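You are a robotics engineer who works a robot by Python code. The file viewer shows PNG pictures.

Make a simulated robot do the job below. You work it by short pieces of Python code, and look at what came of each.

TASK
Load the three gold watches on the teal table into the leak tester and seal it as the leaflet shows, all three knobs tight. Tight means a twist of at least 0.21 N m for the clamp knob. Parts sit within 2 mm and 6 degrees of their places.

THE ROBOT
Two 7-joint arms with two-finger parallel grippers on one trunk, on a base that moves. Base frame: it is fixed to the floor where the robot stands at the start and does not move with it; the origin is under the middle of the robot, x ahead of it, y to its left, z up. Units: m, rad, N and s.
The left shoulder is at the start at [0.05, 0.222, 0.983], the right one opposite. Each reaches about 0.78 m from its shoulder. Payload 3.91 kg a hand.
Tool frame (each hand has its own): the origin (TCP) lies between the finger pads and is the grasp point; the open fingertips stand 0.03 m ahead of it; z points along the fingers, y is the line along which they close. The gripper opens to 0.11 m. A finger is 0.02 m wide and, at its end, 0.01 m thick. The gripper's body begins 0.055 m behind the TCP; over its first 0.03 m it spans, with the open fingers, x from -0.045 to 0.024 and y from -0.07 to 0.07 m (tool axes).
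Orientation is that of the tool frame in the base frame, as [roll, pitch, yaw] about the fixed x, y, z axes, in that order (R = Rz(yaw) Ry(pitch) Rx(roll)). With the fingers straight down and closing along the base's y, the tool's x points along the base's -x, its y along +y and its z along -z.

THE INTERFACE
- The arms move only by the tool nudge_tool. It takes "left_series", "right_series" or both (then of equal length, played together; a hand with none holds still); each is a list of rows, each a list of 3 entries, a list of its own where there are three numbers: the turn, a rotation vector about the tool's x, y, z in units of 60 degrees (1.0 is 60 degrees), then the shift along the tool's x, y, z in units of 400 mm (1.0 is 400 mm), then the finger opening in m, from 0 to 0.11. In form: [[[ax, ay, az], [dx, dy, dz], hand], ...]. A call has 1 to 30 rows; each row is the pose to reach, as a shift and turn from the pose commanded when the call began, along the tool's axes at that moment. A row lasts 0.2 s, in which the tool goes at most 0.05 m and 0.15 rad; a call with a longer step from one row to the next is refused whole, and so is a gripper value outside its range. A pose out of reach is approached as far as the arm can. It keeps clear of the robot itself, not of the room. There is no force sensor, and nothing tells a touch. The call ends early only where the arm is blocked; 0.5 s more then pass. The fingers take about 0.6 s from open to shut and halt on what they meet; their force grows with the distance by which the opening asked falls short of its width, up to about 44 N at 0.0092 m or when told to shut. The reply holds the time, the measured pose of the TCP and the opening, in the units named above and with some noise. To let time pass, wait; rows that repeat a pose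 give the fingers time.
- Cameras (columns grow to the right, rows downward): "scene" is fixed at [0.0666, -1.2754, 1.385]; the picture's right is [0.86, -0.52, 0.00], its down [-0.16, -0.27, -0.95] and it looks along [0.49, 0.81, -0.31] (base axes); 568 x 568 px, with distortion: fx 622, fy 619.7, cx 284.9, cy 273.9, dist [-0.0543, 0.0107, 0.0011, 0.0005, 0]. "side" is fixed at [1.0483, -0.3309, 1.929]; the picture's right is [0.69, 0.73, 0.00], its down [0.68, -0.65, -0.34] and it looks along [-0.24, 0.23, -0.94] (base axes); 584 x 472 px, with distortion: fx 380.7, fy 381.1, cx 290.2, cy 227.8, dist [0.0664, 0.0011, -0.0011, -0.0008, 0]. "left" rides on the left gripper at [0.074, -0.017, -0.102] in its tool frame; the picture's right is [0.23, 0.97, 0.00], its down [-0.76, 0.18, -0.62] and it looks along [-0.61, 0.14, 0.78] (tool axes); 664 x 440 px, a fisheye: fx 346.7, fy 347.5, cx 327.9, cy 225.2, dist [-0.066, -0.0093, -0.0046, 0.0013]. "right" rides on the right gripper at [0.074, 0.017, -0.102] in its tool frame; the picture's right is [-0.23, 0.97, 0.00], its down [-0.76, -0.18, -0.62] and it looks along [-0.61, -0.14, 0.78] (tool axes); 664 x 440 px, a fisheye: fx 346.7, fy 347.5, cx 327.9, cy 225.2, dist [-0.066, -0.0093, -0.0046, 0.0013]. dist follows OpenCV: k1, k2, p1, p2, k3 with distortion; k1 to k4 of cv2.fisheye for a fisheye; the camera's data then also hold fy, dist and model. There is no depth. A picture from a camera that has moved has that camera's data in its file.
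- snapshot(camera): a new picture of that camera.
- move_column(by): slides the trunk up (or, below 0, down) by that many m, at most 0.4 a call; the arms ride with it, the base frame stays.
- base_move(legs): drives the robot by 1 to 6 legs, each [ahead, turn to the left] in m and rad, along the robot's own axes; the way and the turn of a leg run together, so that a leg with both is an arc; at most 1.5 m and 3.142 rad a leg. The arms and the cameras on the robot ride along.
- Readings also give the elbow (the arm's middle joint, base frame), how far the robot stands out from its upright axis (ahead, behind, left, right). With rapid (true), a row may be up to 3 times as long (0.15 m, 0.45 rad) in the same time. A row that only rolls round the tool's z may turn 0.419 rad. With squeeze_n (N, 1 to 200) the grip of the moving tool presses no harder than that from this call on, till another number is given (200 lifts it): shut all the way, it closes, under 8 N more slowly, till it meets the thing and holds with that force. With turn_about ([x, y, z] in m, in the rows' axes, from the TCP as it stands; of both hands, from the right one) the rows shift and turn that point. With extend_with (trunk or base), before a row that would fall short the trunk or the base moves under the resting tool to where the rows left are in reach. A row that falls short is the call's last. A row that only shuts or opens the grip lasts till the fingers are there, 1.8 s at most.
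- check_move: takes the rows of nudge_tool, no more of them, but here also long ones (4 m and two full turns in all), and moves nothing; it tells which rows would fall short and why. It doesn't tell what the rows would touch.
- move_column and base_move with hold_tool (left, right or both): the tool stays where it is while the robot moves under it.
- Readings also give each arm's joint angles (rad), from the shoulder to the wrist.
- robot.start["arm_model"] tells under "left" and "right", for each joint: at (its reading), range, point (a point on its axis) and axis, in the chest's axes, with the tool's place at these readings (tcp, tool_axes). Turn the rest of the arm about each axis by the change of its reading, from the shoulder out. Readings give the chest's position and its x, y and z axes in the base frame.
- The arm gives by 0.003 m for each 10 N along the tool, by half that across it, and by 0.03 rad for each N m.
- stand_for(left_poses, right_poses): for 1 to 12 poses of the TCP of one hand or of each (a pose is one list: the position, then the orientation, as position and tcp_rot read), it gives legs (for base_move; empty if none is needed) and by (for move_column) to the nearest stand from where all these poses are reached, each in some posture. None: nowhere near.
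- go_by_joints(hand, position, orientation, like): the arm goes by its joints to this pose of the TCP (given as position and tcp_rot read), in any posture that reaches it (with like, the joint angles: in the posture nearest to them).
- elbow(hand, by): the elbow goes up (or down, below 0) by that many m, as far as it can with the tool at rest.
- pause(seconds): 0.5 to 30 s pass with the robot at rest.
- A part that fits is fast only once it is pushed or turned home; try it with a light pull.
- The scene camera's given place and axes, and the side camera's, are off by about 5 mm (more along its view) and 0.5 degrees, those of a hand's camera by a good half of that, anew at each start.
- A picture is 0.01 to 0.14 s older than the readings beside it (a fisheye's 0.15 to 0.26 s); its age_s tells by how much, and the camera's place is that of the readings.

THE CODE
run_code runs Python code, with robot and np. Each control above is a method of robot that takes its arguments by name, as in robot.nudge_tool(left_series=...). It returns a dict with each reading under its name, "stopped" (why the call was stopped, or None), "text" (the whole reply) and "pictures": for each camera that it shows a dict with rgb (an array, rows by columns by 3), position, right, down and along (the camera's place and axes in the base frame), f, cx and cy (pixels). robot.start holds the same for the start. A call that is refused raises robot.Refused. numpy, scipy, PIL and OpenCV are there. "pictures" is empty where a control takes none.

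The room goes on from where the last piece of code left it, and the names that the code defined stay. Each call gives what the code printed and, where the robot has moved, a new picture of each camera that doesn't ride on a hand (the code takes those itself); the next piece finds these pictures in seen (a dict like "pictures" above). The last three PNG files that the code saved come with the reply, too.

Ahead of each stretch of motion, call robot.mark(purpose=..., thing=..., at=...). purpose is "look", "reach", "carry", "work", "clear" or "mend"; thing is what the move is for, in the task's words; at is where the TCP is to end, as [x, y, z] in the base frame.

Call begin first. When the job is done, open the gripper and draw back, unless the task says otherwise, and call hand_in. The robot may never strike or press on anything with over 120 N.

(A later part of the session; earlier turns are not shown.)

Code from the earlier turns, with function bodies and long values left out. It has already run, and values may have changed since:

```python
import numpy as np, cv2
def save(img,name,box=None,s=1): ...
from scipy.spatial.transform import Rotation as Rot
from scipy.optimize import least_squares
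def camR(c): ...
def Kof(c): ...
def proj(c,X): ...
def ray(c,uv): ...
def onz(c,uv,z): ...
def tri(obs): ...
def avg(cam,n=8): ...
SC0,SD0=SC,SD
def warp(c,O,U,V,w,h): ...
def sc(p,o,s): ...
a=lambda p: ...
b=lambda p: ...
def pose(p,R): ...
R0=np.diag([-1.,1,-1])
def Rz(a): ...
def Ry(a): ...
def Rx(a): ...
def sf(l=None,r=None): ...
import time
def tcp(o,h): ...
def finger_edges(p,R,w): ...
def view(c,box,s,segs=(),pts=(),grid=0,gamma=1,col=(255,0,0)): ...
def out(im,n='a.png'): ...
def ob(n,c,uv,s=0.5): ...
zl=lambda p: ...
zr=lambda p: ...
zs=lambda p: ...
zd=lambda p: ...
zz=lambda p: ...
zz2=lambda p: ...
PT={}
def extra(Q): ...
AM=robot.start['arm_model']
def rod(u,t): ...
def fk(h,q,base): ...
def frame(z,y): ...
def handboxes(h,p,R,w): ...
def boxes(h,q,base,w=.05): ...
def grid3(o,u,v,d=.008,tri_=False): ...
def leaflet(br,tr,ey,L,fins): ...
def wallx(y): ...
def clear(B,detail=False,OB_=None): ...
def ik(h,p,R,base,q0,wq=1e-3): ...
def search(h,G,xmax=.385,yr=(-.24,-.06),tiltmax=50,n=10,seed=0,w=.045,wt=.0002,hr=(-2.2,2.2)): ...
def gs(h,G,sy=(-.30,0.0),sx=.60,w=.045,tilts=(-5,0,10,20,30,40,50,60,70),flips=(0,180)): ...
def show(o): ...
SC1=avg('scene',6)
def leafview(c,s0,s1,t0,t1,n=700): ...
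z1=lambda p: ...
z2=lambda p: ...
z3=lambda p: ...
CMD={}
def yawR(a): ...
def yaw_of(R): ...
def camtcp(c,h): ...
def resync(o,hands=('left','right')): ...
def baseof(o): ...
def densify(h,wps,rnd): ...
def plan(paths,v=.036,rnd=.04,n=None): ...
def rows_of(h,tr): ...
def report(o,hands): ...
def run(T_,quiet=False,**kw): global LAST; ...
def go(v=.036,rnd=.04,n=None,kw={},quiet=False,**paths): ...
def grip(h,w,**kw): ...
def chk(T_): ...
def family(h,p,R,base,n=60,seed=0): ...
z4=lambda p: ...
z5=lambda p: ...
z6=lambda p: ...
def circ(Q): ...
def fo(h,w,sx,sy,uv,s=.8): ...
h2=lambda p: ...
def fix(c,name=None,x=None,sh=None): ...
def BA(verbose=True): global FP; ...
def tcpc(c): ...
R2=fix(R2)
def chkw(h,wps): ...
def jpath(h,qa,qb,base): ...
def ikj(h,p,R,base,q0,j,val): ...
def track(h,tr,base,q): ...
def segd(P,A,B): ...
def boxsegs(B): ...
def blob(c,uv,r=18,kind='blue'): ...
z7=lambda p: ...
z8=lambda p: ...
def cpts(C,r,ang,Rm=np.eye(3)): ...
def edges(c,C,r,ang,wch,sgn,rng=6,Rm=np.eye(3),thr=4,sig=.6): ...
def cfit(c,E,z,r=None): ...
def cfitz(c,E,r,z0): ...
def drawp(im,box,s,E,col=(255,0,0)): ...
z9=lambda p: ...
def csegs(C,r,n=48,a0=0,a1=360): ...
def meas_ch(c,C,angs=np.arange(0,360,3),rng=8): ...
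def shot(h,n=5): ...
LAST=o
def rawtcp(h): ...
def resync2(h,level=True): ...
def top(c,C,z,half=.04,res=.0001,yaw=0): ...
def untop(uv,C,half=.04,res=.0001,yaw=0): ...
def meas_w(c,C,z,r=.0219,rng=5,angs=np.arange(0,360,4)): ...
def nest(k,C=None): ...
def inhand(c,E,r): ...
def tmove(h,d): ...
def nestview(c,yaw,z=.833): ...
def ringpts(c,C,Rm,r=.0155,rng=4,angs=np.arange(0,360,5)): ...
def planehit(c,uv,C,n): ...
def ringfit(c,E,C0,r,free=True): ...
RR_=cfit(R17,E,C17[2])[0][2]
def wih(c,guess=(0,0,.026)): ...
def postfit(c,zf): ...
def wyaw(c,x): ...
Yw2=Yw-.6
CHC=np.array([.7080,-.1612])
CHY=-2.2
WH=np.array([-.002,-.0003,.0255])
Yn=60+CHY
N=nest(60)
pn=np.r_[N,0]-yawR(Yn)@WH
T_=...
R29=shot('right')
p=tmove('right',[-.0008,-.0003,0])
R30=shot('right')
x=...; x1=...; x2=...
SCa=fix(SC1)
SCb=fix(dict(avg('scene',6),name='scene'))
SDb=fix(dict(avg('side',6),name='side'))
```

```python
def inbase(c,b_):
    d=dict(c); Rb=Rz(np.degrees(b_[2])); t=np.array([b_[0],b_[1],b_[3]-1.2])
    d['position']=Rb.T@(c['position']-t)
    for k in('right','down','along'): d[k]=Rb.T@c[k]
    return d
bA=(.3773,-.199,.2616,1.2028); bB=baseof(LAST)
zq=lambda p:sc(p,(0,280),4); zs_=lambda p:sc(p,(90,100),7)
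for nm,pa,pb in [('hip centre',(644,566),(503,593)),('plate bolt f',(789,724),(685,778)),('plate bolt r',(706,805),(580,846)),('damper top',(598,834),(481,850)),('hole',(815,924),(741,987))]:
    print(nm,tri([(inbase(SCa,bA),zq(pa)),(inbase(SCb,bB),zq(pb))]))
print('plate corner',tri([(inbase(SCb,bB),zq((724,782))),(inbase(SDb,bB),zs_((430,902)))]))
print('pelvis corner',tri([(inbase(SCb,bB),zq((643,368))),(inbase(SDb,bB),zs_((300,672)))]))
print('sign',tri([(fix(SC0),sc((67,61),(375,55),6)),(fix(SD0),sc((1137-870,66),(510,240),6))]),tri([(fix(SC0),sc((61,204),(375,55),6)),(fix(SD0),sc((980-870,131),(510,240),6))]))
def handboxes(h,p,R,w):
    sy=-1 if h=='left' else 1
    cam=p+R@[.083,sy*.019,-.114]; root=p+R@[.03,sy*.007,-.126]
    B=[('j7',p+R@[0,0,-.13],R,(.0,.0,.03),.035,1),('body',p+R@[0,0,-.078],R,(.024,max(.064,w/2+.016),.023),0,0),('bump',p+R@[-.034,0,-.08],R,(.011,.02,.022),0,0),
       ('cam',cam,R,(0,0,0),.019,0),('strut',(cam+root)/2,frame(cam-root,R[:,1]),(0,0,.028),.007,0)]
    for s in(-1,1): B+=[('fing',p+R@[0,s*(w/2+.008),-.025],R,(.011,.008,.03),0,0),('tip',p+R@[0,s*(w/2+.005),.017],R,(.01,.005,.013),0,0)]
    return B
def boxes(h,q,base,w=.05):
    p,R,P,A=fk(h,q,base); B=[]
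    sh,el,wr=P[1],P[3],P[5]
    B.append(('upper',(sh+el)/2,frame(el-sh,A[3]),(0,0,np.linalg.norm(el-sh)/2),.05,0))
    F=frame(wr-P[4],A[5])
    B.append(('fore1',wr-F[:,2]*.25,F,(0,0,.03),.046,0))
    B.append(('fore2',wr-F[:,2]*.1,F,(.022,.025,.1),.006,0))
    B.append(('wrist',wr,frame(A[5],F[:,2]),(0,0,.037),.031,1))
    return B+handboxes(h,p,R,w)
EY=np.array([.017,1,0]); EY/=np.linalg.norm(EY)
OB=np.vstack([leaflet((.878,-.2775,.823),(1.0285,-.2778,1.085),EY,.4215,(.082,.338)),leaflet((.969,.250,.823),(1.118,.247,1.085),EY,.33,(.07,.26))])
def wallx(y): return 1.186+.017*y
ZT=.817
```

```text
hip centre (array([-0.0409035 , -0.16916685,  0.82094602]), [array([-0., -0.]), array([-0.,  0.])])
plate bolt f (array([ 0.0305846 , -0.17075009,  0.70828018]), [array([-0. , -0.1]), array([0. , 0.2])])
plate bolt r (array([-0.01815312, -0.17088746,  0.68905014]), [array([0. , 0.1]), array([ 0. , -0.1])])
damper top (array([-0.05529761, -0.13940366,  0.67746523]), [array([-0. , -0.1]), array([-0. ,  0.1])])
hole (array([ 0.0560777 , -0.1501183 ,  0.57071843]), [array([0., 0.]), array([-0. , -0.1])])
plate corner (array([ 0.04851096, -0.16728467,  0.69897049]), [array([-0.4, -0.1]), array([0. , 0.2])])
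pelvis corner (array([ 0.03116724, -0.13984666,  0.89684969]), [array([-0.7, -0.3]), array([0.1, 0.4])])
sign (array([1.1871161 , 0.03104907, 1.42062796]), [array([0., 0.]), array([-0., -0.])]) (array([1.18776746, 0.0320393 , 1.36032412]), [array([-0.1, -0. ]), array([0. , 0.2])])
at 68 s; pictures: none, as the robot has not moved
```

```python
R2=fix(R2)
Lg=onz(R2,[z5((508,1048)),z5((475,1141)),z5((657,1031))],.8215); print(Lg,np.degrees(np.arctan2(*(Lg[1]-Lg[0])[1::-1])),np.degrees(np.arctan2(*(Lg[2]-Lg[0])[1::-1])))
E=ringpts(R2,(1.1147,-.1702,.8318),np.eye(3),RR_); print(len(E),cfit(R2,E,.8318))
def edgex(y): return .5666+(y+.5063)*.0167
def basex(y0,th,m=.015):
    t=np.radians(th+1); yy=y0+.025*np.sin(t)-.171*np.cos(t); return edgex(yy)-m-(.025*np.cos(t)+.171*np.sin(t))
def swivels(h,p,R,base,n=19):
    lo,hi=AM[h]['range'].T; out_=[]
    sh=fk(h,AM[h]['at'],base)[2][1]; wr=p-R[:,2]*.19; u=wr-sh; d=np.linalg.norm(u); u/=d
    if d>.58: return []
    a_=(d*d+.298**2-.289**2)/(2*d); rr=np.sqrt(max(.298**2-a_*a_,1e-6)); up=np.array([0,0,1.])-u*u[2]; up/=np.linalg.norm(up); sd=np.cross(u,up)
    q=np.array([1.4,1.0,-1.8,1.0,-1.5,1.2,-2.5])
    for ph in np.linspace(90,-45,n):
        el=sh+u*a_+rr*(np.cos(np.radians(ph))*up+np.sin(np.radians(ph))*sd)
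        def f(q):
            pp,RR,P,_=fk(h,q,base); return np.r_[pp-p,.2*Rot.from_matrix(RR@R.T).as_rotvec(),.1*(P[3]-el)@np.cross(u,(el-sh-u*a_)/rr)]
        s=least_squares(f,np.clip(q,lo+.011,hi-.011),bounds=(lo+.01,hi-.01),max_nfev=25); q=s.x
        if np.linalg.norm(s.fun)<3e-4: out_.append((ph,q))
    return out_
def nearOB(G): return OB[np.linalg.norm(OB-np.array(G)-[-.1,0,.15],axis=1)<.34]
W3=np.array([1.1147,-.1702]); O3=nearOB((*W3,.82))
t0=time.time()
for th in (45,60,75):
    for y0 in (-.25,-.18,-.11):
        base=np.array([basex(y0,th),y0,np.radians(th),1.235]); res=[]
        for ph,q in swivels('right',np.r_[W3[0]+.002,W3[1],.858],yawR(-1),base,10):
            B=boxes('right',q,base,.056); c=clear(B,OB_=O3).reshape(-1,3); res.append((round(c[:4].min(),4),ph,q.round(2),round(c[4:,:2].min(),4)))
        print(th,base.round(3),max(res,key=lambda t:t[0]) if res else None,[ (r[1],r[0]) for r in res])
print(time.time()-t0)
```

```text
[[ 1.10305849 -0.19333022  0.8215    ]
 [ 1.12701566 -0.19411484  0.8215    ]
 [ 1.10428429 -0.14021543  0.8215    ]] -1.8758296159747792 88.67794233537826
4 (array([ 1.11495683, -0.16892366,  0.01548327]), np.float64(0.03), 4)
45 [ 0.414 -0.25   0.785  1.235] (np.float64(-0.0152), np.float64(30.0), array([ 1.41,  0.52, -2.56,  0.45, -0.59,  1.05, -2.61]), np.float64(0.0211)) [(np.float64(90.0), np.float64(-0.0263)), (np.float64(75.0), np.float64(-0.0255)), (np.float64(60.0), np.float64(-0.021)), (np.float64(45.0), np.float64(-0.0177)), (np.float64(30.0), np.float64(-0.0152))]
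45 [ 0.415 -0.18   0.785  1.235] (np.float64(-0.0089), np.float64(45.0), array([ 1.48,  0.79, -2.34,  0.76, -0.94,  0.97, -2.54]), np.float64(0.0211)) [(np.float64(90.0), np.float64(-0.0272)), (np.float64(75.0), np.float64(-0.0206)), (np.float64(60.0), np.float64(-0.0148)), (np.float64(45.0), np.float64(-0.0089))]
45 [ 0.416 -0.11   0.785  1.235] (np.float64(-0.0073), np.float64(45.0), array([ 1.52,  0.97, -2.38,  0.9 , -0.98,  0.93, -2.6 ]), np.float64(0.0211)) [(np.float64(90.0), np.float64(-0.0254)), (np.float64(75.0), np.float64(-0.0209)), (np.float64(60.0), np.float64(-0.0138)), (np.float64(45.0), np.float64(-0.0073))]
60 [ 0.393 -0.25   1.047  1.235] (np.float64(-0.0091), np.float64(45.0), array([ 1.44,  1.02, -2.29,  0.75, -0.93,  0.98, -2.52]), np.float64(0.0211)) [(np.float64(90.0), np.float64(-0.0272)), (np.float64(75.0), np.float64(-0.0208)), (np.float64(60.0), np.float64(-0.0146)), (np.float64(45.0), np.float64(-0.0091))]
60 [ 0.394 -0.18   1.047  1.235] (np.float64(-0.0061), np.float64(45.0), array([ 1.5 ,  1.2 , -2.35,  0.91, -0.98,  0.92, -2.57]), np.float64(0.0211)) [(np.float64(90.0), np.float64(-0.0269)), (np.float64(75.0), np.float64(-0.0209)), (np.float64(60.0), np.float64(-0.0122)), (np.float64(45.0), np.float64(-0.0061))]
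60 [ 0.396 -0.11   1.047  1.235] (np.float64(-0.0059), np.float64(45.0), array([ 1.54,  1.36, -2.38,  0.96, -1.  ,  0.9 , -2.67]), np.float64(0.0211)) [(np.float64(90.0), np.float64(-0.0252)), (np.float64(75.0), np.float64(-0.022)), (np.float64(60.0), np.float64(-0.0141)), (np.float64(45.0), np.float64(-0.0059))]
75 [ 0.384 -0.25   1.309  1.235] (np.float64(-0.0069), np.float64(45.0), array([ 1.35,  1.43, -2.19,  0.89, -0.98,  0.93, -2.56]), np.float64(0.0211)) [(np.float64(90.0), np.float64(-0.0269)), (np.float64(75.0), np.float64(-0.0212)), (np.float64(60.0), np.float64(-0.012)), (np.float64(45.0), np.float64(-0.0069))]
75 [ 0.385 -0.18   1.309  1.235] (np.float64(0.0044), np.float64(15.0), array([-1.06,  1.78, -0.26,  0.96, -0.36,  0.75, -2.91]), np.float64(0.0211)) [(np.float64(45.0), np.float64(-0.0051)), (np.float64(15.0), np.float64(0.0044))]
75 [ 0.386 -0.11   1.309  1.235] (np.float64(-0.0006), np.float64(30.0), array([ 0.87,  1.66, -1.96,  0.95, -0.7 ,  0.82, -2.9 ]), np.float64(0.0211)) [(np.float64(90.0), np.float64(-0.0277)), (np.float64(75.0), np.float64(-0.0236)), (np.float64(45.0), np.float64(-0.0083)), (np.float64(30.0), np.float64(-0.0006))]
7.879980564117432
at 68 s; pictures: none, as the robot has not moved
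```

```python
def gs(h,G,sy,sx=.60,w=.045,tilts=(0,10,20,30,40,50,60),flips=(0,180),azs=range(-100,101,5),zlow=.8195,back=0.):
    G=np.array(G,float); O=nearOB(G); O=OB[np.linalg.norm(OB-G-[-.1,0,.15],axis=1)<.42]
    az,el=np.meshgrid(np.radians(np.arange(-90,91,5)),np.radians(np.arange(-10,75,5))); az=az.ravel(); el=el.ravel()
    Dd=np.stack([-np.cos(el)*np.cos(az),np.cos(el)*np.sin(az),np.sin(el)],1)
    for tilt in tilts:
      for fl in flips:
        bb=None; t_=np.radians(tilt)
        for a_ in azs:
            R=Rz(a_)@Ry(-tilt)@Rz(fl)@R0; Gz=max(G[2],zlow+.006*np.cos(t_)+.01*abs(np.sin(t_)))
            p=np.r_[G[:2],Gz]-R[:,2]*.024-back*Rz(a_)[:,0]
            HB=handboxes(h,p,R,w); ch=clear(HB,OB_=O).min()
            if ch<0 or (bb and ch<bb[0]): continue
            wr=p-R[:,2]*.19; E=wr+.289*Dd
            dy=np.maximum(0,np.maximum(E[:,1]-sy[1],sy[0]-E[:,1])); dz=np.maximum(0,E[:,2]-1.225)
            ok=((E[:,0]-sx)**2+dy**2+dz**2<.296**2)&(E[:,2]>.93)
            if not ok.any(): continue
            Oo=O-wr; Oo=Oo[np.linalg.norm(Oo,axis=1)<.33]; Dk=Dd[ok]; M=Oo@Dk.T
            t=np.clip(M,0,.289); d=np.sqrt(np.maximum((Oo**2).sum(1)[:,None]-2*t*M+t*t,0)).min(0)
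            for i in np.argsort(-d)[:2]:
                z=-Dk[i]; y=np.cross(z,R[:,2]); F=frame(z,y)
                B=[('fore1',wr-z*.25,F,(0,0,.03),.046,0),('fore2',wr-z*.1,F,(.022,.025,.1),.006,0),('wrist',wr,frame(y,z),(0,0,.037),.031,1)]
                c=min(ch,clear(B,OB_=O).min())
                if bb is None or c>bb[0]: bb=(c,ch,a_,fl,wr,E[ok][i],B+HB)
        if bb and bb[0]>0: print(h,'tilt',tilt,'clear %.3f hand %.3f az %d flip %d'%bb[:4],'wr',bb[4].round(3),'el',bb[5].round(3),clear(bb[6],True,O)[1:])
print('w3'); gs('right',(*W3,.826),(-.6,-.1),w=.054,azs=range(40,101,5),tilts=(15,20,25,30,35,40,50))
print('k1'); gs('right',(1.1278,-.2732,.829),(-.5,-.1),w=.044,azs=range(-60,101,10),tilts=(0,5,10,15,20))
SD=fix(SD0); K2=onz(SD,b((1040,562)),PT['k1'][2])[0]; K3=onz(SD,b((1136,466)),PT['k1'][2])[0]; print(K2,K3,onz(SD,b((742,890)),PT['k1'][2])[0])
for h in('right','left'):
    print('k2'); gs(h,(*K2[:2],.829),(-.1,.45),w=.044,azs=range(-100,-40,5),tilts=(25,30,35,40,45,50,60))
    print('k3'); gs(h,(*K3[:2],.829),(-.1,.45),w=.044,azs=range(-100,21,10),tilts=(0,10,15,20,25,30,40))
```

```text
0.965] ('tip', 'leaf')
right tilt 30 clear 0.005 hand 0.005 az 85 flip 180 wr [ 1.105 -0.277  1.015] el [ 0.887 -0.46   0.965] ('tip', 'leaf')
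right tilt 35 clear 0.005 hand 0.005 az 85 flip 0 wr [ 1.104 -0.292  1.005] el [ 0.886 -0.475  0.955] ('tip', 'leaf')
right tilt 35 clear 0.005 hand 0.005 az 85 flip 180 wr [ 1.104 -0.292  1.005] el [ 0.886 -0.475  0.955] ('tip', 'leaf')
right tilt 40 clear 0.005 hand 0.005 az 85 flip 0 wr [ 1.103 -0.307  0.994] el [ 0.885 -0.49   0.944] ('tip', 'leaf')
right tilt 40 clear 0.005 hand 0.005 az 85 flip 180 wr [ 1.103 -0.307  0.994] el [ 0.885 -0.49   0.944] ('tip', 'leaf')
right tilt 50 clear 0.005 hand 0.005 az 85 flip 0 wr [ 1.1   -0.334  0.969] el [ 0.88  -0.519  0.943] ('tip', 'leaf')
right tilt 50 clear 0.005 hand 0.005 az 85 flip 180 wr [ 1.1   -0.334  0.969] el [ 0.88  -0.519  0.943] ('tip', 'leaf')
k1
right tilt 0 clear 0.007 hand 0.009 az 0 flip 0 wr [ 1.128 -0.273  1.043] el [ 0.895 -0.436  0.993] ('wrist', 'wall')
right tilt 5 clear 0.016 hand 0.016 az 0 flip 0 wr [ 1.109 -0.273  1.042] el [ 0.891 -0.456  0.992] ('bump', 'wall')
right tilt 10 clear 0.021 hand 0.021 az 10 flip 0 wr [ 1.091 -0.28   1.04 ] el [ 0.89  -0.481  0.99 ] ('bump', 'wall')
right tilt 10 clear 0.002 hand 0.002 az -40 flip 180 wr [ 1.099 -0.249  1.04 ] el [ 0.896 -0.453  1.015] ('cam', 'wall')
right tilt 15 clear 0.019 hand 0.019 az 30 flip 0 wr [ 1.08  -0.301  1.036] el [ 0.895 -0.521  1.011] ('body', 'wall')
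right tilt 20 clear 0.016 hand 0.025 az 30 flip 0 wr [ 1.064 -0.31   1.03 ] el [ 0.881 -0.528  0.98 ] ('wrist', 'leaf')
right tilt 20 clear 0.001 hand 0.001 az 10 flip 180 wr [ 1.056 -0.286  1.03 ] el [ 0.892 -0.519  0.98 ] ('cam', 'wall')
[1.12117988 0.03698014 0.83539114] [1.12281728 0.14111412 0.83539114] [ 1.12757474 -0.27359976  0.83539114]
k2
right tilt 25 clear 0.007 hand 0.007 az -75 flip 0 wr [1.098 0.124 1.023] el [0.894 0.328 0.998] ('body', 'leaf')
right tilt 25 clear 0.007 hand 0.007 az -75 flip 180 wr [1.098 0.124 1.023] el [0.894 0.328 0.998] ('body', 'leaf')
right tilt 30 clear 0.007 hand 0.007 az -75 flip 0 wr [1.093 0.14  1.015] el [0.889 0.345 1.015] ('body', 'leaf')
right tilt 30 clear 0.007 hand 0.007 az -75 flip 180 wr [1.093 0.14  1.015] el [0.889 0.345 1.015] ('body', 'leaf')
right tilt 35 clear 0.008 hand 0.008 az -80 flip 0 wr [1.1   0.158 1.005] el [0.85  0.302 1.005] ('body', 'wall')
right tilt 35 clear 0.008 hand 0.008 az -80 flip 180 wr [1.1   0.158 1.005] el [0.85  0.302 1.005] ('body', 'wall')
right tilt 40 clear 0.009 hand 0.009 az -80 flip 0 wr [1.097 0.172 0.994] el [0.83  0.27  1.045] ('body', 'wall')
right tilt 40 clear 0.009 hand 0.009 az -80 flip 180 wr [1.097 0.172 0.994] el [0.83  0.27  1.045] ('body', 'wall')
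right tilt 45 clear 0.010 hand 0.010 az -80 flip 0 wr [1.095 0.186 0.982] el [0.848 0.229 1.127] ('body', 'wall')
right tilt 45 clear 0.010 hand 0.010 az -80 flip 180 wr [1.095 0.186 0.982] el [0.848 0.229 1.127] ('body', 'wall')
right tilt 50 clear 0.011 hand 0.012 az -80 flip 0 wr [1.093 0.198 0.969] el [0.805 0.198 0.994] ('fore2', 'leaf')
right tilt 50 clear 0.011 hand 0.012 az -80 flip 180 wr [1.093 0.198 0.969] el [0.805 0.198 0.994] ('fore2', 'leaf')
right tilt 60 clear 0.005 hand 0.008 az -85 flip 180 wr [1.105 0.222 0.938] el [0.835 0.149 1.013] ('fore2', 'leaf')
k3
right tilt 0 clear 0.019 hand 0.021 az 0 flip 0 wr [1.123 0.141 1.043] el [0.89  0.304 0.993] ('wrist', 'wall')
right tilt 0 clear 0.002 hand 0.002 az -90 flip 180 wr [1.123 0.141 1.043] el [0.89  0.304 0.993] ('body', 'wall')
right tilt 10 clear 0.019 hand 0.019 az -30 flip 0 wr [1.091 0.16  1.04 ] el [0.873 0.343 0.99 ] ('cam', 'leaf')
right tilt 10 clear 0.014 hand 0.014 az -40 flip 180 wr [1.094 0.165 1.04 ] el [0.859 0.33  1.015] ('cam', 'wall')
right tilt 15 clear 0.013 hand 0.014 az -30 flip 0 wr [1.075 0.169 1.036] el [0.89  0.389 1.061] ('wrist', 'leaf')
right tilt 15 clear 0.018 hand 0.018 az -40 flip 180 wr [1.08  0.177 1.036] el [0.834 0.319 0.986] ('tip', 'leaf')
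right tilt 20 clear 0.009 hand 0.010 az -30 flip 0 wr [1.059 0.178 1.03 ] el [0.876 0.396 0.98 ] ('wrist', 'leaf')
right tilt 20 clear 0.017 hand 0.017 az -40 flip 180 wr [1.067 0.188 1.03 ] el [0.814 0.306 1.105] ('tip', 'leaf')
right tilt 25 clear 0.007 hand 0.007 az -30 flip 0 wr [1.044 0.186 1.023] el [0.843 0.388 0.973] ('cam', 'leaf')
right tilt 25 clear 0.008 hand 0.021 az -30 flip 180 wr [1.044 0.186 1.023] el [0.843 0.388 0.973] ('wrist', 'leaf')
right tilt 30 clear 0.003 hand 0.003 az -30 flip 0 wr [1.03  0.195 1.015] el [0.781 0.339 0.99 ] ('cam', 'leaf')
right tilt 30 clear 0.014 hand 0.021 az -30 flip 180 wr [1.03  0.195 1.015] el [0.781 0.339 0.99 ] ('wrist', 'leaf')
right tilt 40 clear 0.005 hand 0.020 az -20 flip 0 wr [0.994 0.188 0.994] el [0.888 0.249 1.256] ('wrist', 'leaf')
right tilt 40 clear 0.018 hand 0.018 az -30 flip 180 wr [1.004 0.21  0.994] el [0.893 0.262 1.256] ('fing', 'leaf')
k2
left tilt 25 clear 0.007 hand 0.007 az -75 flip 0 wr [1.098 0.124 1.023] el [0.894 0.328 0.998] ('body', 'leaf')
left tilt 25 clear 0.007 hand 0.007 az -75 flip 180 wr [1.098 0.124 1.023] el [0.894 0.328 0.998] ('body', 'leaf')
left tilt 30 clear 0.007 hand 0.007 az -75 flip 0 wr [1.093 0.14  1.015] el [0.889 0.345 1.015] ('body', 'leaf')
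left tilt 30 clear 0.007 hand 0.007 az -75 flip 180 wr [1.093 0.14  1.015] el [0.889 0.345 1.015] ('body', 'leaf')
left tilt 35 clear 0.008 hand 0.008 az -80 flip 0 wr [1.1   0.158 1.005] el [0.85  0.302 1.005] ('body', 'wall')
left tilt 35 clear 0.008 hand 0.008 az -80 flip 180 wr [1.1   0.158 1.005] el [0.85  0.302 1.005] ('body', 'wall')
left tilt 40 clear 0.009 hand 0.009 az -80 flip 0 wr [1.097 0.172 0.994] el [0.83  0.27  1.045] ('body', 'wall')
left tilt 40 clear 0.009 hand 0.009 az -80 flip 180 wr [1.097 0.172 0.994] el [0.83  0.27  1.045] ('body', 'wall')
left tilt 45 clear 0.010 hand 0.010 az -80 flip 0 wr [1.095 0.186 0.982] el [0.848 0.229 1.127] ('body', 'wall')
left tilt 45 clear 0.010 hand 0.010 az -80 flip 180 wr [1.095 0.186 0.982] el [0.848 0.229 1.127] ('body', 'wall')
left tilt 50 clear 0.011 hand 0.012 az -80 flip 0 wr [1.093 0.198 0.969] el [0.805 0.198 0.994] ('fore2', 'leaf')
left tilt 50 clear 0.011 hand 0.012 az -80 flip 180 wr [1.093 0.198 0.969] el [0.805 0.198 0.994] ('fore2', 'leaf')
left tilt 60 clear 0.005 hand 0.008 az -85 flip 180 wr [1.105 0.222 0.938] el [0.835 0.149 1.013] ('fore2', 'leaf')
k3
left tilt 0 clear 0.019 hand 0.021 az 0 flip 0 wr [1.123 0.141 1.043] el [0.89  0.304 0.993] ('wrist', 'wall')
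left tilt 0 clear 0.002 hand 0.002 az -90 flip 180 wr [1.123 0.141 1.043] el [0.89  0.304 0.993] ('body', 'wall')
left tilt 10 clear 0.021 hand 0.022 az -30 flip 0 wr [1.091 0.16  1.04 ] el [0.873 0.343 0.99 ] ('wrist', 'leaf')
left tilt 10 clear 0.002 hand 0.002 az -70 flip 180 wr [1.11  0.176 1.04 ] el [0.84  0.275 1.065] ('body', 'wall')
left tilt 15 clear 0.018 hand 0.018 az -40 flip 0 wr [1.08  0.177 1.036] el [0.834 0.319 0.986] ('tip', 'leaf')
left tilt 15 clear 0.007 hand 0.007 az -60 flip 180 wr [1.095 0.189 1.036] el [0.828 0.236 1.135] ('cam', 'wall')
left tilt 20 clear 0.017 hand 0.017 az -40 flip 0 wr [1.067 0.188 1.03 ] el [0.814 0.306 1.105] ('tip', 'leaf')
left tilt 20 clear 0.011 hand 0.011 az -40 flip 180 wr [1.067 0.188 1.03 ] el [0.814 0.306 1.105] ('cam', 'wall')
left tilt 25 clear 0.008 hand 0.021 az -30 flip 0 wr [1.044 0.186 1.023] el [0.843 0.388 0.973] ('wrist', 'leaf')
left tilt 25 clear 0.008 hand 0.021 az -30 flip 180 wr [1.044 0.186 1.023] el [0.843 0.388 0.973] ('wrist', 'leaf')
left tilt 30 clear 0.014 hand 0.021 az -30 flip 0 wr [1.03  0.195 1.015] el [0.781 0.339 0.99 ] ('wrist', 'leaf')
left tilt 30 clear 0.014 hand 0.021 az -30 flip 180 wr [1.03  0.195 1.015] el [0.781 0.339 0.99 ] ('wrist', 'leaf')
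left tilt 40 clear 0.018 hand 0.018 az -30 flip 0 wr [1.004 0.21  0.994] el [0.893 0.262 1.256] ('fing', 'leaf')
left tilt 40 clear 0.018 hand 0.018 az -30 flip 180 wr [1.004 0.21  0.994] el [0.893 0.262 1.256] ('fing', 'leaf')
at 68 s; pictures: none, as the robot has not moved
```

```python
def slant(az,tilt,fl=180): return Rz(az)@Ry(-tilt)@Rz(fl)@R0
def gpose(G,az,tilt,fl=180,zlow=.8195,d=.024):
    R=slant(az,tilt,fl); t_=np.radians(tilt); Gz=zlow+(.03-d)*np.cos(t_)+.01*abs(np.sin(t_)); return np.r_[G[:2],Gz]-R[:,2]*d,R
for az in (76,80,84):
    for tilt in (35,40,45,50):
        p_,R_=gpose(W3,az,tilt); B=handboxes('right',p_,R_,.054); c=clear(B,OB_=O3).reshape(-1,3)
        print(az,tilt,'body leaf/wall',c[1,:2].round(4),'fing',c[[5,7],0].min().round(4),'tip',c[[6,8],0].min().round(4),'cam',c[3].round(3),'bump',c[2].round(3))
qnow=np.array(LAST['right_joint angles'])
pG,RG=gpose(W3,81,45)
for th in (40,50,60):
    for z in (1.05,1.12,1.2):
        base=np.array([.378,-.2,np.radians(th),z]); q=np.array([1.4,1.0,-1.8,1.0,-1.5,1.2,-1.]); res=[]
        for J1 in (.8,1.1,1.4,1.7,2.0):
            q2,e=ikj('right',pG,RG,base,q,0,J1)
            if e<3e-4:
                c=clear(boxes('right',q2,base,.054),OB_=O3).reshape(-1,3)[:4]; res.append((J1,round(c.min(),3),q2.round(2).tolist(),fk('right',q2,base)[2][3].round(2).tolist()))
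        print(th,z); [print('   ',r) for r in res]
```

```text
76 35 body leaf/wall [0.004  0.0115] fing 0.013 tip 0.0049 cam [0.095 0.033 0.155] bump [0.046 0.063 0.055]
76 40 body leaf/wall [0.0041 0.0131] fing 0.011 tip 0.0049 cam [0.091 0.037 0.154] bump [0.042 0.064 0.047]
76 45 body leaf/wall [0.0041 0.0145] fing 0.0101 tip 0.0049 cam [0.088 0.04  0.151] bump [0.034 0.065 0.04 ]
76 50 body leaf/wall [0.0044 0.0159] fing 0.0101 tip 0.0049 cam [0.087 0.043 0.147] bump [0.026 0.066 0.032]
80 35 body leaf/wall [0.0071 0.0089] fing 0.0139 tip 0.0051 cam [0.096 0.032 0.155] bump [0.049 0.059 0.055]
80 40 body leaf/wall [0.0073 0.0099] fing 0.013 tip 0.0051 cam [0.093 0.035 0.154] bump [0.042 0.059 0.047]
80 45 body leaf/wall [0.0078 0.0109] fing 0.0129 tip 0.0051 cam [0.091 0.037 0.151] bump [0.035 0.06  0.04 ]
80 50 body leaf/wall [0.009  0.0119] fing 0.0129 tip 0.0051 cam [0.09  0.039 0.147] bump [0.028 0.06  0.032]
84 35 body leaf/wall [0.0104 0.0064] fing 0.0156 tip 0.0052 cam [0.097 0.031 0.155] bump [0.051 0.054 0.055]
84 40 body leaf/wall [0.011 0.007] fing 0.0155 tip 0.0052 cam [0.095 0.033 0.154] bump [0.044 0.054 0.047]
84 45 body leaf/wall [0.012  0.0076] fing 0.0148 tip 0.0051 cam [0.093 0.034 0.151] bump [0.037 0.055 0.04 ]
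84 50 body leaf/wall [0.0141 0.0081] fing 0.0133 tip 0.0051 cam [0.093 0.035 0.147] bump [0.031 0.055 0.032]
40 1.05
    (0.8, np.float64(0.045), [0.8, 0.84, -0.17, 0.97, -1.76, 1.42, -1.03], [0.82, -0.4, 0.92])
    (1.1, np.float64(0.047), [1.1, 1.1, -1.02, 0.97, -1.15, 1.1, -1.07], [0.83, -0.45, 0.99])
    (1.4, np.float64(0.049), [1.4, 1.14, -1.55, 0.97, -0.84, 0.98, -1.16], [0.84, -0.45, 1.03])
    (1.7, np.float64(0.047), [1.7, 1.1, -2.09, 0.97, -0.5, 0.9, -1.29], [0.84, -0.44, 1.06])
40 1.12
    (0.8, np.float64(0.044), [0.8, 0.91, -0.53, 0.85, -1.44, 1.16, -1.17], [0.82, -0.42, 1.0])
    (1.1, np.float64(0.046), [1.1, 1.05, -1.27, 0.85, -0.91, 0.96, -1.26], [0.83, -0.43, 1.05])
    (1.4, np.float64(0.042), [1.4, 1.05, -1.86, 0.85, -0.48, 0.86, -1.41], [0.84, -0.42, 1.09])
40 1.2
    (0.8, np.float64(0.028), [0.8, 0.75, -0.45, 0.54, -1.48, 1.13, -1.43], [0.82, -0.38, 1.06])
    (1.1, np.float64(0.03), [1.1, 0.87, -1.6, 0.54, -0.47, 0.92, -1.59], [0.84, -0.38, 1.11])
50 1.05
    (0.8, np.float64(0.048), [0.8, 1.42, -0.89, 1.14, -0.94, 1.0, -1.11], [0.84, -0.45, 1.02])
    (1.1, np.float64(0.049), [1.1, 1.44, -1.26, 1.14, -0.84, 0.96, -1.15], [0.84, -0.45, 1.03])
    (1.4, np.float64(0.05), [1.4, 1.45, -1.62, 1.14, -0.76, 0.93, -1.18], [0.84, -0.45, 1.04])
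    (1.7, np.float64(0.05), [1.7, 1.44, -1.98, 1.13, -0.68, 0.91, -1.22], [0.84, -0.45, 1.05])
    (2.0, np.float64(0.048), [2.0, 1.41, -2.36, 1.13, -0.56, 0.87, -1.28], [0.84, -0.44, 1.06])
50 1.12
    (0.8, np.float64(0.047), [0.8, 1.35, -1.08, 1.03, -0.77, 0.88, -1.3], [0.84, -0.44, 1.07])
    (1.1, np.float64(0.045), [1.1, 1.37, -1.49, 1.03, -0.61, 0.84, -1.37], [0.85, -0.43, 1.09])
    (1.4, np.float64(0.043), [1.4, 1.36, -1.9, 1.03, -0.45, 0.81, -1.44], [0.85, -0.43, 1.1])
    (1.7, np.float64(0.039), [1.7, 1.32, -2.33, 1.03, -0.23, 0.78, -1.56], [0.86, -0.42, 1.12])
50 1.2
    (0.8, np.float64(0.036), [0.8, 1.19, -1.26, 0.8, -0.54, 0.84, -1.56], [0.85, -0.4, 1.11])
    (1.1, np.float64(0.032), [1.1, 1.19, -1.81, 0.8, -0.17, 0.8, -1.71], [0.86, -0.39, 1.14])
    (1.4, np.float64(0.024), [1.4, 1.12, -2.43, 0.8, 0.32, 0.81, -1.91], [0.87, -0.37, 1.16])
60 1.05
    (0.8, np.float64(0.044), [0.8, 1.74, -1.24, 1.22, -0.46, 0.86, -1.36], [0.84, -0.43, 1.08])
    (1.1, np.float64(0.046), [1.1, 1.73, -1.46, 1.22, -0.58, 0.89, -1.3], [0.84, -0.44, 1.06])
    (1.4, np.float64(0.048), [1.4, 1.73, -1.69, 1.22, -0.68, 0.92, -1.25], [0.84, -0.44, 1.05])
    (1.7, np.float64(0.049), [1.7, 1.74, -1.91, 1.22, -0.78, 0.95, -1.2], [0.84, -0.44, 1.04])
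    (2.0, np.float64(0.049), [2.0, 1.77, -2.11, 1.22, -0.9, 1.0, -1.15], [0.83, -0.44, 1.02])
60 1.12
    (0.8, np.float64(0.038), [0.8, 1.63, -1.41, 1.12, -0.28, 0.79, -1.58], [0.86, -0.41, 1.12])
    (1.1, np.float64(0.039), [1.1, 1.63, -1.69, 1.12, -0.32, 0.79, -1.55], [0.85, -0.42, 1.12])
    (1.4, np.float64(0.04), [1.4, 1.63, -1.95, 1.12, -0.37, 0.8, -1.53], [0.85, -0.42, 1.11])
    (1.7, np.float64(0.041), [1.7, 1.64, -2.22, 1.12, -0.43, 0.81, -1.5], [0.85, -0.42, 1.11])
    (2.0, np.float64(0.042), [2.0, 1.67, -2.46, 1.12, -0.52, 0.83, -1.45], [0.85, -0.42, 1.1])
60 1.2
    (0.8, np.float64(0.028), [0.8, 1.44, -1.64, 0.91, 0.02, 0.79, -1.85], [0.87, -0.38, 1.16])
    (1.1, np.float64(0.026), [1.1, 1.43, -2.02, 0.91, 0.16, 0.79, -1.91], [0.87, -0.37, 1.16])
    (1.4, np.float64(0.021), [1.4, 1.39, -2.45, 0.91, 0.34, 0.81, -2.0], [0.88, -0.36, 1.17])
at 68 s; pictures: none, as the robot has not moved
```

```python
def audit(h,T_,base=None,q=None,step=1,pr=True,O=None):
    base=baseof(LAST) if base is None else base; q=np.array(LAST[h+'_joint angles']) if q is None else q
    lo,hi=AM[h]['range'].T; worst=(9,)
    for i,((q,e),(pp,RR,w)) in enumerate(zip(track(h,T_[h],base,q),T_[h])):
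        c=clear(boxes(h,q,base,w),True,O)
        if c[0]<worst[0]: worst=c+(i,)
        if pr and (i%step==0 or i==len(T_[h])-1): print(i,pp.round(3),c,'q',q.round(2),'e %.4f'%e)
    print('worst',worst); return q
p=CMD['right'][0]
robot.mark(purpose='reach',thing='gold watch',at=[float(v) for v in pG])
T_=plan(dict(right=[(p+[0,0,.06],yawR(Yn),.058),(p+[.005,-.025,.09],yawR(45),.058),((.86,-.44,.985),yawR(-50),.058)]),v=.042,rnd=.02); chk(T_)
q1=audit('right',T_,step=3)
run(T_)
o=robot.move_column(by=-.10,hold_tool='right'); LAST=o; print(o['stopped'],o['text'][-330:])
o=robot.base_move(legs=[[0,float(np.radians(47))]],hold_tool='right'); LAST=o; print(o['stopped'],o['text'])
print(CMD['right'][0]); c0=CMD['right']; resync2('right'); resync2('left')
```

```text
every row is in reach
0 [ 0.726 -0.133  0.891] (np.float64(0.0943), 'tip', 'table') q [ 1.45 -0.07 -1.86  1.54 -1.69  1.29 -2.59] e 0.0000
3 [ 0.73  -0.156  0.962] (np.float64(0.1537), 'tip', 'leaf') q [ 1.58  0.03 -1.75  1.67 -1.58  1.4  -2.39] e 0.0000
6 [ 0.757 -0.216  0.969] (np.float64(0.1409), 'tip', 'leaf') q [ 1.6   0.22 -1.75  1.74 -1.57  1.4  -2.15] e 0.0000
9 [ 0.785 -0.277  0.974] (np.float64(0.1327), 'tip', 'leaf') q [ 1.62  0.39 -1.76  1.75 -1.56  1.4  -1.96] e 0.0000
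12 [ 0.813 -0.338  0.978] (np.float64(0.1041), 'tip', 'leaf') q [ 1.63  0.53 -1.76  1.71 -1.54  1.4  -1.78] e 0.0000
15 [ 0.841 -0.399  0.982] (np.float64(0.1181), 'tip', 'leaf') q [ 1.64  0.64 -1.77  1.61 -1.52  1.41 -1.63] e 0.0000
18 [ 0.86  -0.44   0.985] (np.float64(0.1397), 'body', 'leaf') q [ 1.64  0.68 -1.77  1.52 -1.51  1.42 -1.53] e 0.0000
worst (np.float64(0.0943), 'tip', 'table', 0)
t 72.4 stopped None base [ 0.3777 -0.1995 -0.084   1.2022]
  right [ 0.8586 -0.4393  0.9856] err mm [-1.4  0.7  0.6] rot err deg [ 0.03  0.14 -0.34] yaw -50.3 w 0.0578 q [ 1.64  0.68 -1.77  1.52 -1.5   1.43 -1.52] el [ 0.637 -0.62   1.213]
None 5, -1.719, 1.499, -1.374, 1.599, -1.538]
right_elbow: [0.6293, -0.6164, 1.1625]
trunk travel left (down, up): [-0.344, 0.138]
robot x, y, heading: [0.3751, -0.201, -0.085]
stands out: [0.556, 0.293, 0.582, 0.46]
chest position: [0.3787, -0.2001, 1.1048]
chest axes: [[0.9965, -0.0839, 0.0], [0.0839, 0.9965, 0.0], [0.0, 0.0, 1.0]]
None t: 81.9
left_position: [0.3696, 0.221, 1.0009]
left_tcp_rot: [-3.136, -0.001, -2.062]
left_gripper_width: 0.0803
left_joint angles: [2.32, 1.511, -1.957, 2.358, -1.278, 1.791, -1.927]
left_elbow: [0.0902, 0.236, 1.12]
right_position: [0.8588, -0.4381, 0.9831]
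right_tcp_rot: [-3.138, 0.002, 2.269]
right_gripper_width: 0.0578
right_joint angles: [1.979, 2.068, -1.539, 2.117, -1.536, 2.012, -1.482]
right_elbow: [0.6615, -0.6114, 1.0551]
trunk travel left (down, up): [-0.343, 0.139]
robot x, y, heading: [0.3776, -0.2025, 0.736]
stands out: [0.324, 0.293, 0.581, 0.552]
chest position: [0.378, -0.1993, 1.1018]
chest axes: [[0.7404, 0.6721, -0.0001], [-0.6721, 0.7404, 0.0001], [0.0001, 0.0, 1.0]]
[ 0.86  -0.44   0.985]
right [ 0.8588 -0.4381  0.9831] [ 0.8588 -0.4381  0.9847] [ 0.8589 -0.4375  0.9852] -49.995876284816205 -49.941352994067465
left [0.3696 0.221  1.0009] [0.3704 0.22   1.0004] [0.3703 0.2204 1.0002] 61.85610264402427 61.83532231253094
at 82 s; pictures: scene, side
```

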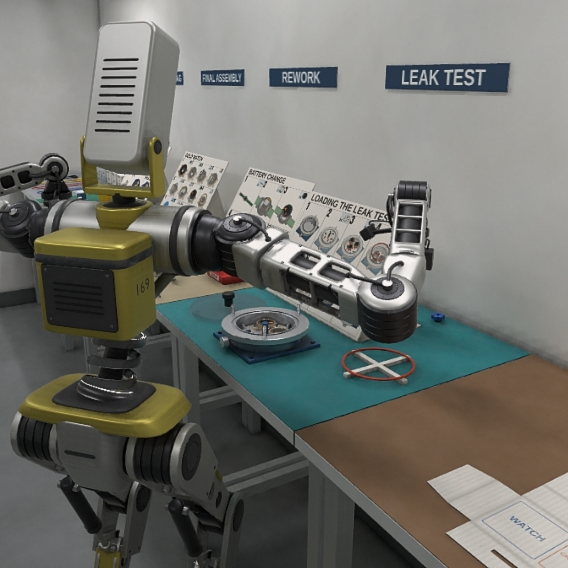

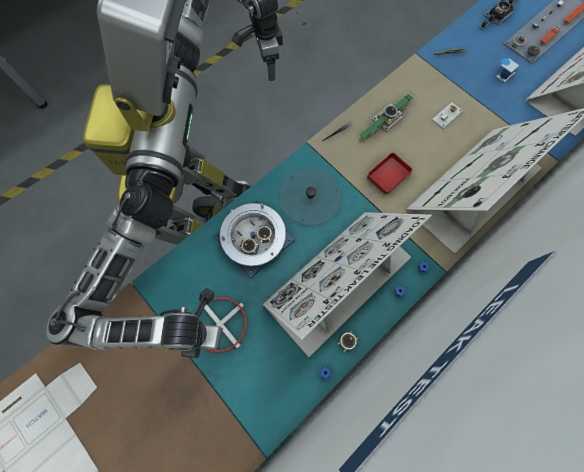

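```python
CMD['right']=(np.array([.8594,-.439,.9848]),yawR(-50))
pG,RG=gpose(W3,81,45); ax=RG[:,2]
pre=pG-ax*.075
T_=plan(dict(right=[((1.0,-.41,.975),slant(100,25),.056),(pG-ax*.15,RG,.056),(pre,RG,.056)]),v=.035,rnd=.03); chk(T_)
q1=audit('right',T_)
T2={'right':[(pG-ax*d,RG,.054) for d in (.06,.045,.03,.015,0)]}; audit('right',T2,q=q1)
```

```text
every row is in reach
0 [ 0.867 -0.437  0.984] (np.float64(0.1339), 'body', 'leaf') q [ 1.98  2.06 -1.55  2.07 -1.53  1.99 -1.47] e 0.0000
1 [ 0.884 -0.434  0.983] (np.float64(0.1246), 'body', 'leaf') q [ 1.99  2.02 -1.57  1.99 -1.51  1.96 -1.44] e 0.0000
2 [ 0.904 -0.43   0.982] (np.float64(0.1161), 'body', 'leaf') q [ 1.99  1.97 -1.6   1.89 -1.48  1.92 -1.41] e 0.0000
3 [ 0.924 -0.426  0.98 ] (np.float64(0.112), 'body', 'leaf') q [ 2.    1.93 -1.63  1.78 -1.44  1.87 -1.38] e 0.0000
4 [ 0.944 -0.422  0.979] (np.float64(0.1092), 'cam', 'leaf') q [ 2.    1.88 -1.66  1.67 -1.4   1.83 -1.36] e 0.0000
5 [ 0.964 -0.417  0.977] (np.float64(0.0969), 'cam', 'leaf') q [ 2.01  1.83 -1.69  1.57 -1.36  1.78 -1.34] e 0.0000
6 [ 0.985 -0.413  0.976] (np.float64(0.0894), 'cam', 'leaf') q [ 2.01  1.78 -1.73  1.46 -1.31  1.74 -1.32] e 0.0000
7 [ 1.005 -0.403  0.974] (np.float64(0.0835), 'cam', 'leaf') q [ 2.    1.73 -1.76  1.36 -1.24  1.67 -1.3 ] e 0.0000
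8 [ 1.024 -0.38   0.97 ] (np.float64(0.0709), 'cam', 'leaf') q [ 1.98  1.68 -1.81  1.31 -1.16  1.56 -1.27] e 0.0000
9 [ 1.043 -0.356  0.965] (np.float64(0.0621), 'cam', 'leaf') q [ 1.96  1.62 -1.86  1.25 -1.07  1.44 -1.24] e 0.0000
10 [ 1.063 -0.332  0.961] (np.float64(0.0543), 'body', 'wall') q [ 1.92  1.57 -1.89  1.2  -0.96  1.33 -1.23] e 0.0000
11 [ 1.082 -0.308  0.957] (np.float64(0.0367), 'body', 'wall') q [ 1.87  1.5  -1.92  1.15 -0.85  1.22 -1.22] e 0.0000
12 [ 1.096 -0.285  0.946] (np.float64(0.0244), 'body', 'wall') q [ 1.81  1.44 -1.93  1.11 -0.75  1.12 -1.23] e 0.0000
13 [ 1.1   -0.262  0.924] (np.float64(0.0207), 'body', 'wall') q [ 1.74  1.39 -1.95  1.1  -0.69  1.03 -1.26] e 0.0000
14 [ 1.103 -0.247  0.908] (np.float64(0.0185), 'body', 'wall') q [ 1.69  1.34 -1.96  1.08 -0.65  0.99 -1.29] e 0.0000
15 [ 1.104 -0.239  0.901] (np.float64(0.0175), 'body', 'wall') q [ 1.66  1.32 -1.96  1.07 -0.62  0.96 -1.3 ] e 0.0000
worst (np.float64(0.0175), 'body', 'wall', 15)
0 [ 1.105 -0.229  0.89 ] (np.float64(0.016), 'body', 'wall') q [ 1.63  1.29 -1.96  1.05 -0.6   0.93 -1.31] e 0.0000
1 [ 1.107 -0.218  0.88 ] (np.float64(0.0145), 'body', 'wall') q [ 1.59  1.25 -1.96  1.03 -0.57  0.91 -1.33] e 0.0000
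2 [ 1.109 -0.208  0.869] (np.float64(0.013), 'body', 'wall') q [ 1.56  1.22 -1.95  1.   -0.54  0.89 -1.35] e 0.0000
3 [ 1.11  -0.197  0.858] (np.float64(0.008), 'tip', 'leaf') q [ 1.52  1.18 -1.94  0.97 -0.51  0.87 -1.36] e 0.0000
4 [ 1.112 -0.187  0.848] (np.float64(0.0051), 'tip', 'leaf') q [ 1.49  1.14 -1.94  0.94 -0.49  0.85 -1.38] e 0.0000
worst (np.float64(0.0051), 'tip', 'leaf', 4)
at 82 s; pictures: scene, side
```

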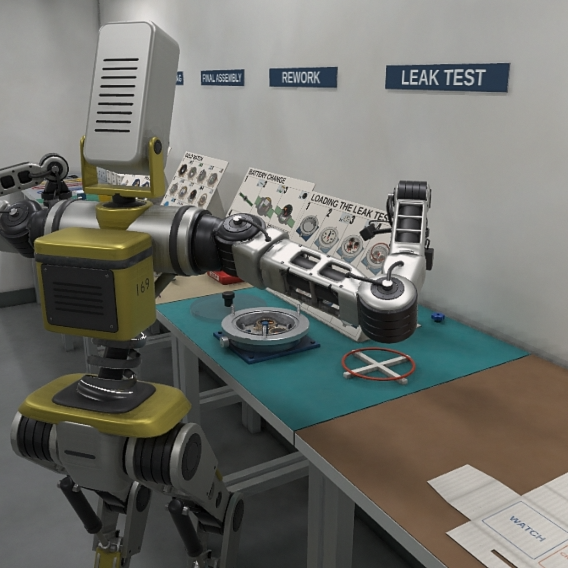

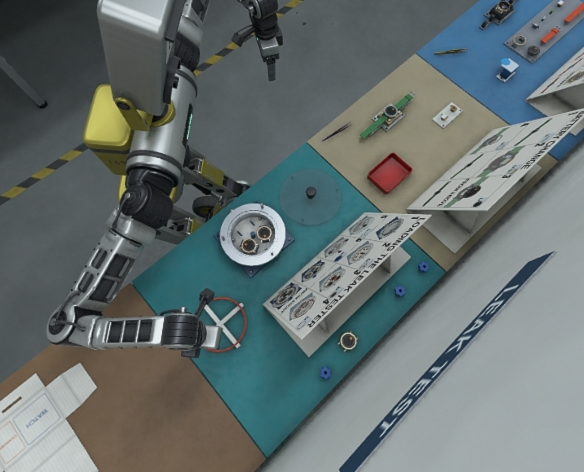

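```python
go(right=[((1.0,-.41,.975),slant(100,25),.056),(pG-ax*.15,RG,.056),(pG-ax*.10,RG,.056)],v=.033,rnd=.03)
R32=shot('right'); print((R32['rawpos']-R32['raw']['position']).round(4))
print(clear(boxes('right',np.array(LAST['right_joint angles']),baseof(LAST),.056),True))
ln=lambda A,B:[(np.array(A)+(np.array(B)-A)*i/8,np.array(A)+(np.array(B)-np.array(A))*(i+1)/8) for i in range(8)]
sg=ln((1.0697,-.2786,.822),(1.0768,.143,.822))+ln((1.1667,-.28,.817),(1.174,.18,.817))+ln((1.063,-.196,.822),(1.0,-.196,1.03))
out(view(R32,(0,0,664,330),2,sg,[PT['w3'],PT['k1'],K2,K3]),'a.png')
out(view(R32,(0,0,664,330),2),'b.png')
```

```text
t 85.4 stopped None base [ 0.3784 -0.2008  0.7371  1.1043]
  right [ 1.1004 -0.2555  0.9161] err mm [-0.6  1.3 -2.4] rot err deg [-0.35  0.16  0.18] yaw -98.9 w 0.0569 q [ 1.44  1.38 -1.59  1.09 -0.79  1.05 -1.22] el [ 0.814 -0.491  1.095]
[-0.001   0.0017 -0.003 ]
(np.float64(0.0198), 'body', 'wall')
at 85 s; pictures: scene, side, a.png, b.png
```

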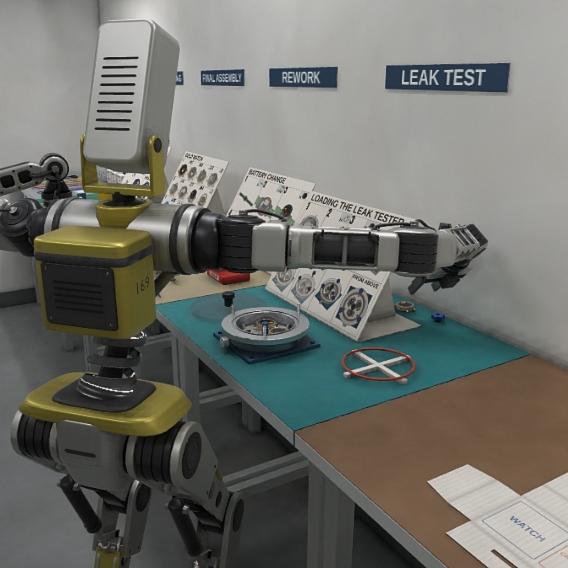

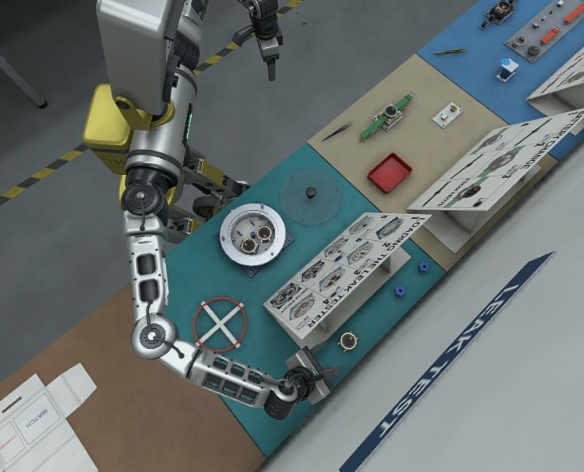

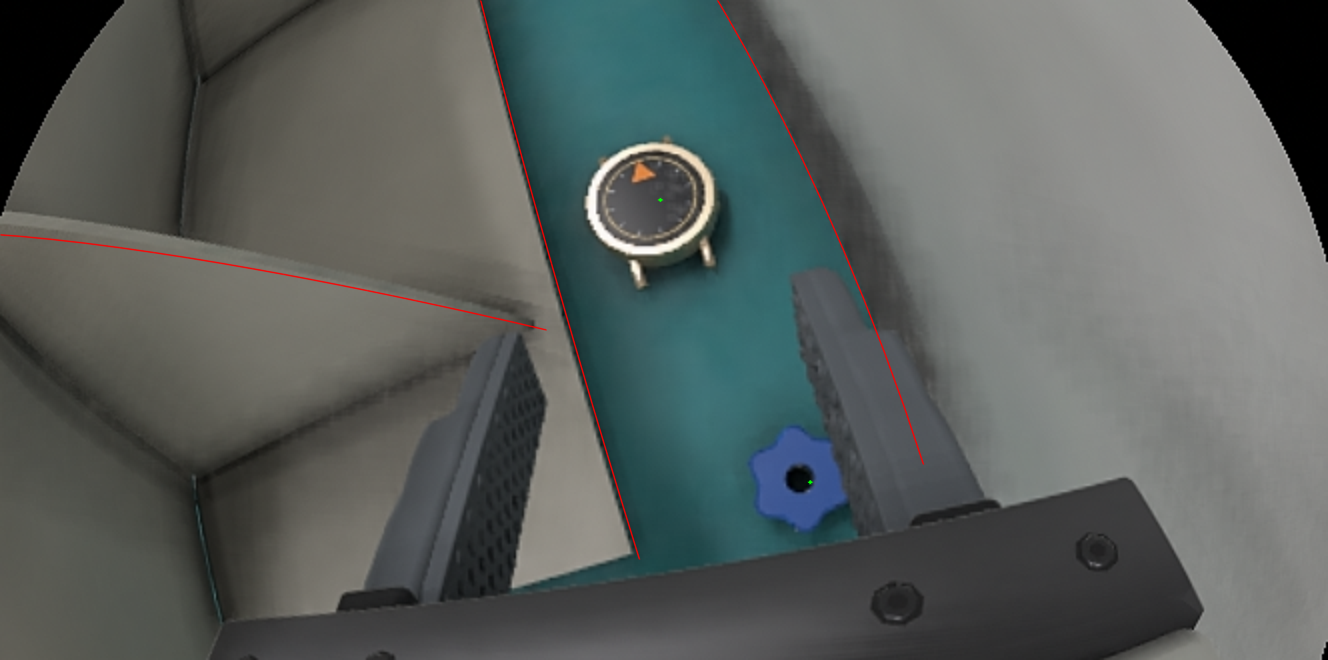

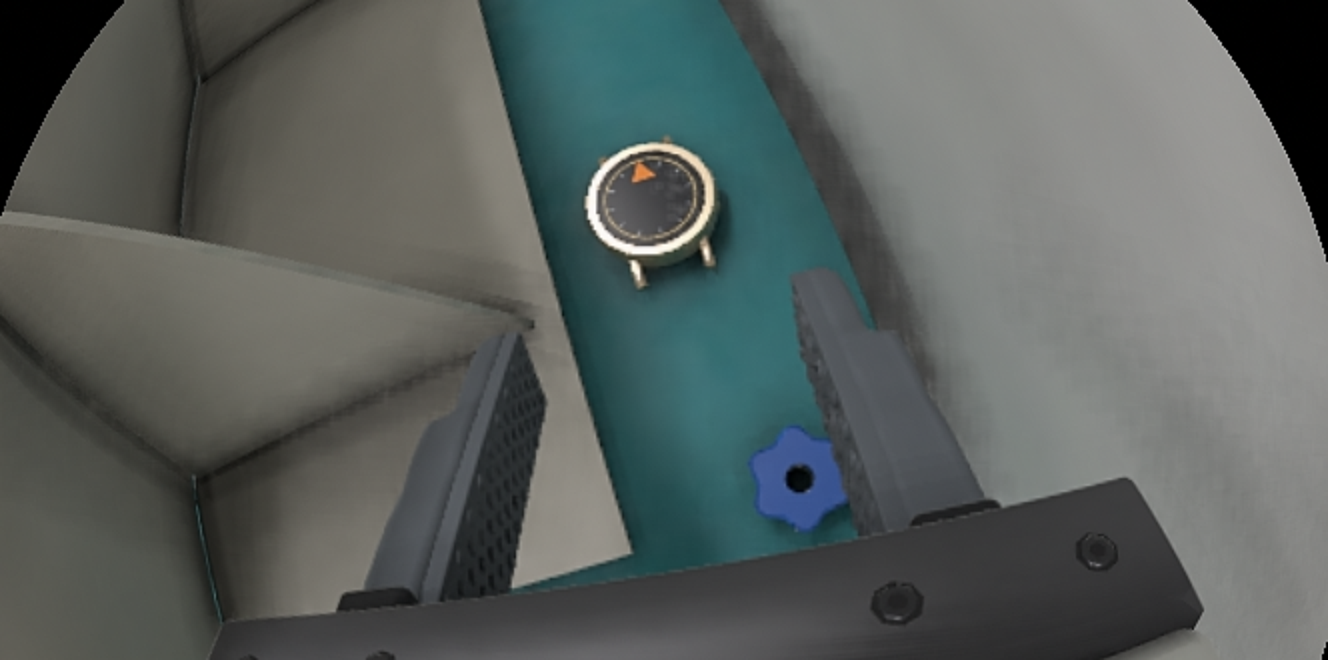

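```python
def wfit(c,g):
    g=np.array(g,float)
    for i in range(3):
        E=ringpts(c,g,np.eye(3),RR_); g=ringfit(c,E,g,RR_,False)[0][:3]
    return g,len(E)
g=onz(R32,h2((651,198)),.833)[0]; g,n=wfit(R32,g); print(g,n)
kk=onz(R32,h2((799,479)),g[2]+.0036)[0]; print('k1',kk)
out(top(R32,kk,kk[2],.025,.00006),'c.png')
Wc=g.copy()
pG,RG=gpose(Wc[:2]-.002*Rz(81)[:2,0],81,45,zlow=Wc[2]-.0148+.003)
print(pG)
go(right=[(pG-ax*.06,RG,.054),(pG-ax*.022,RG,.054)],v=.018,rnd=.01)
R33=shot('right'); print((R33['rawpos']-R33['raw']['position']).round(4))
g,n=wfit(R33,Wc); print(g,n)
out(view(R33,(0,0,664,330),2),'a.png')
D_=fix(dict(avg('side',6),name='side')); out(view(D_,(270,300,400,420),8,gamma=.8),'b.png')
```

```text
[ 1.11176404 -0.16739791  0.83120633] 68
k1 [ 1.12504093 -0.27137642  0.83480633]
[ 1.10879639 -0.18613492  0.8476906 ]
t 87.1 stopped None base [ 0.3783 -0.2009  0.7371  1.1043]
  right [ 1.1052 -0.2004  0.8596] err mm [-1.2  1.1 -3.6] rot err deg [-0.25  0.06  0.15] yaw -98.9 w 0.0541 q [ 1.31  1.22 -1.6   1.01 -0.73  0.91 -1.26] el [ 0.832 -0.454  1.07 ]
[-0.0008  0.0011 -0.0025]
[ 1.1125909  -0.16884806  0.83463509] 70
at 87 s; pictures: scene, side, c.png, a.png, b.png
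```

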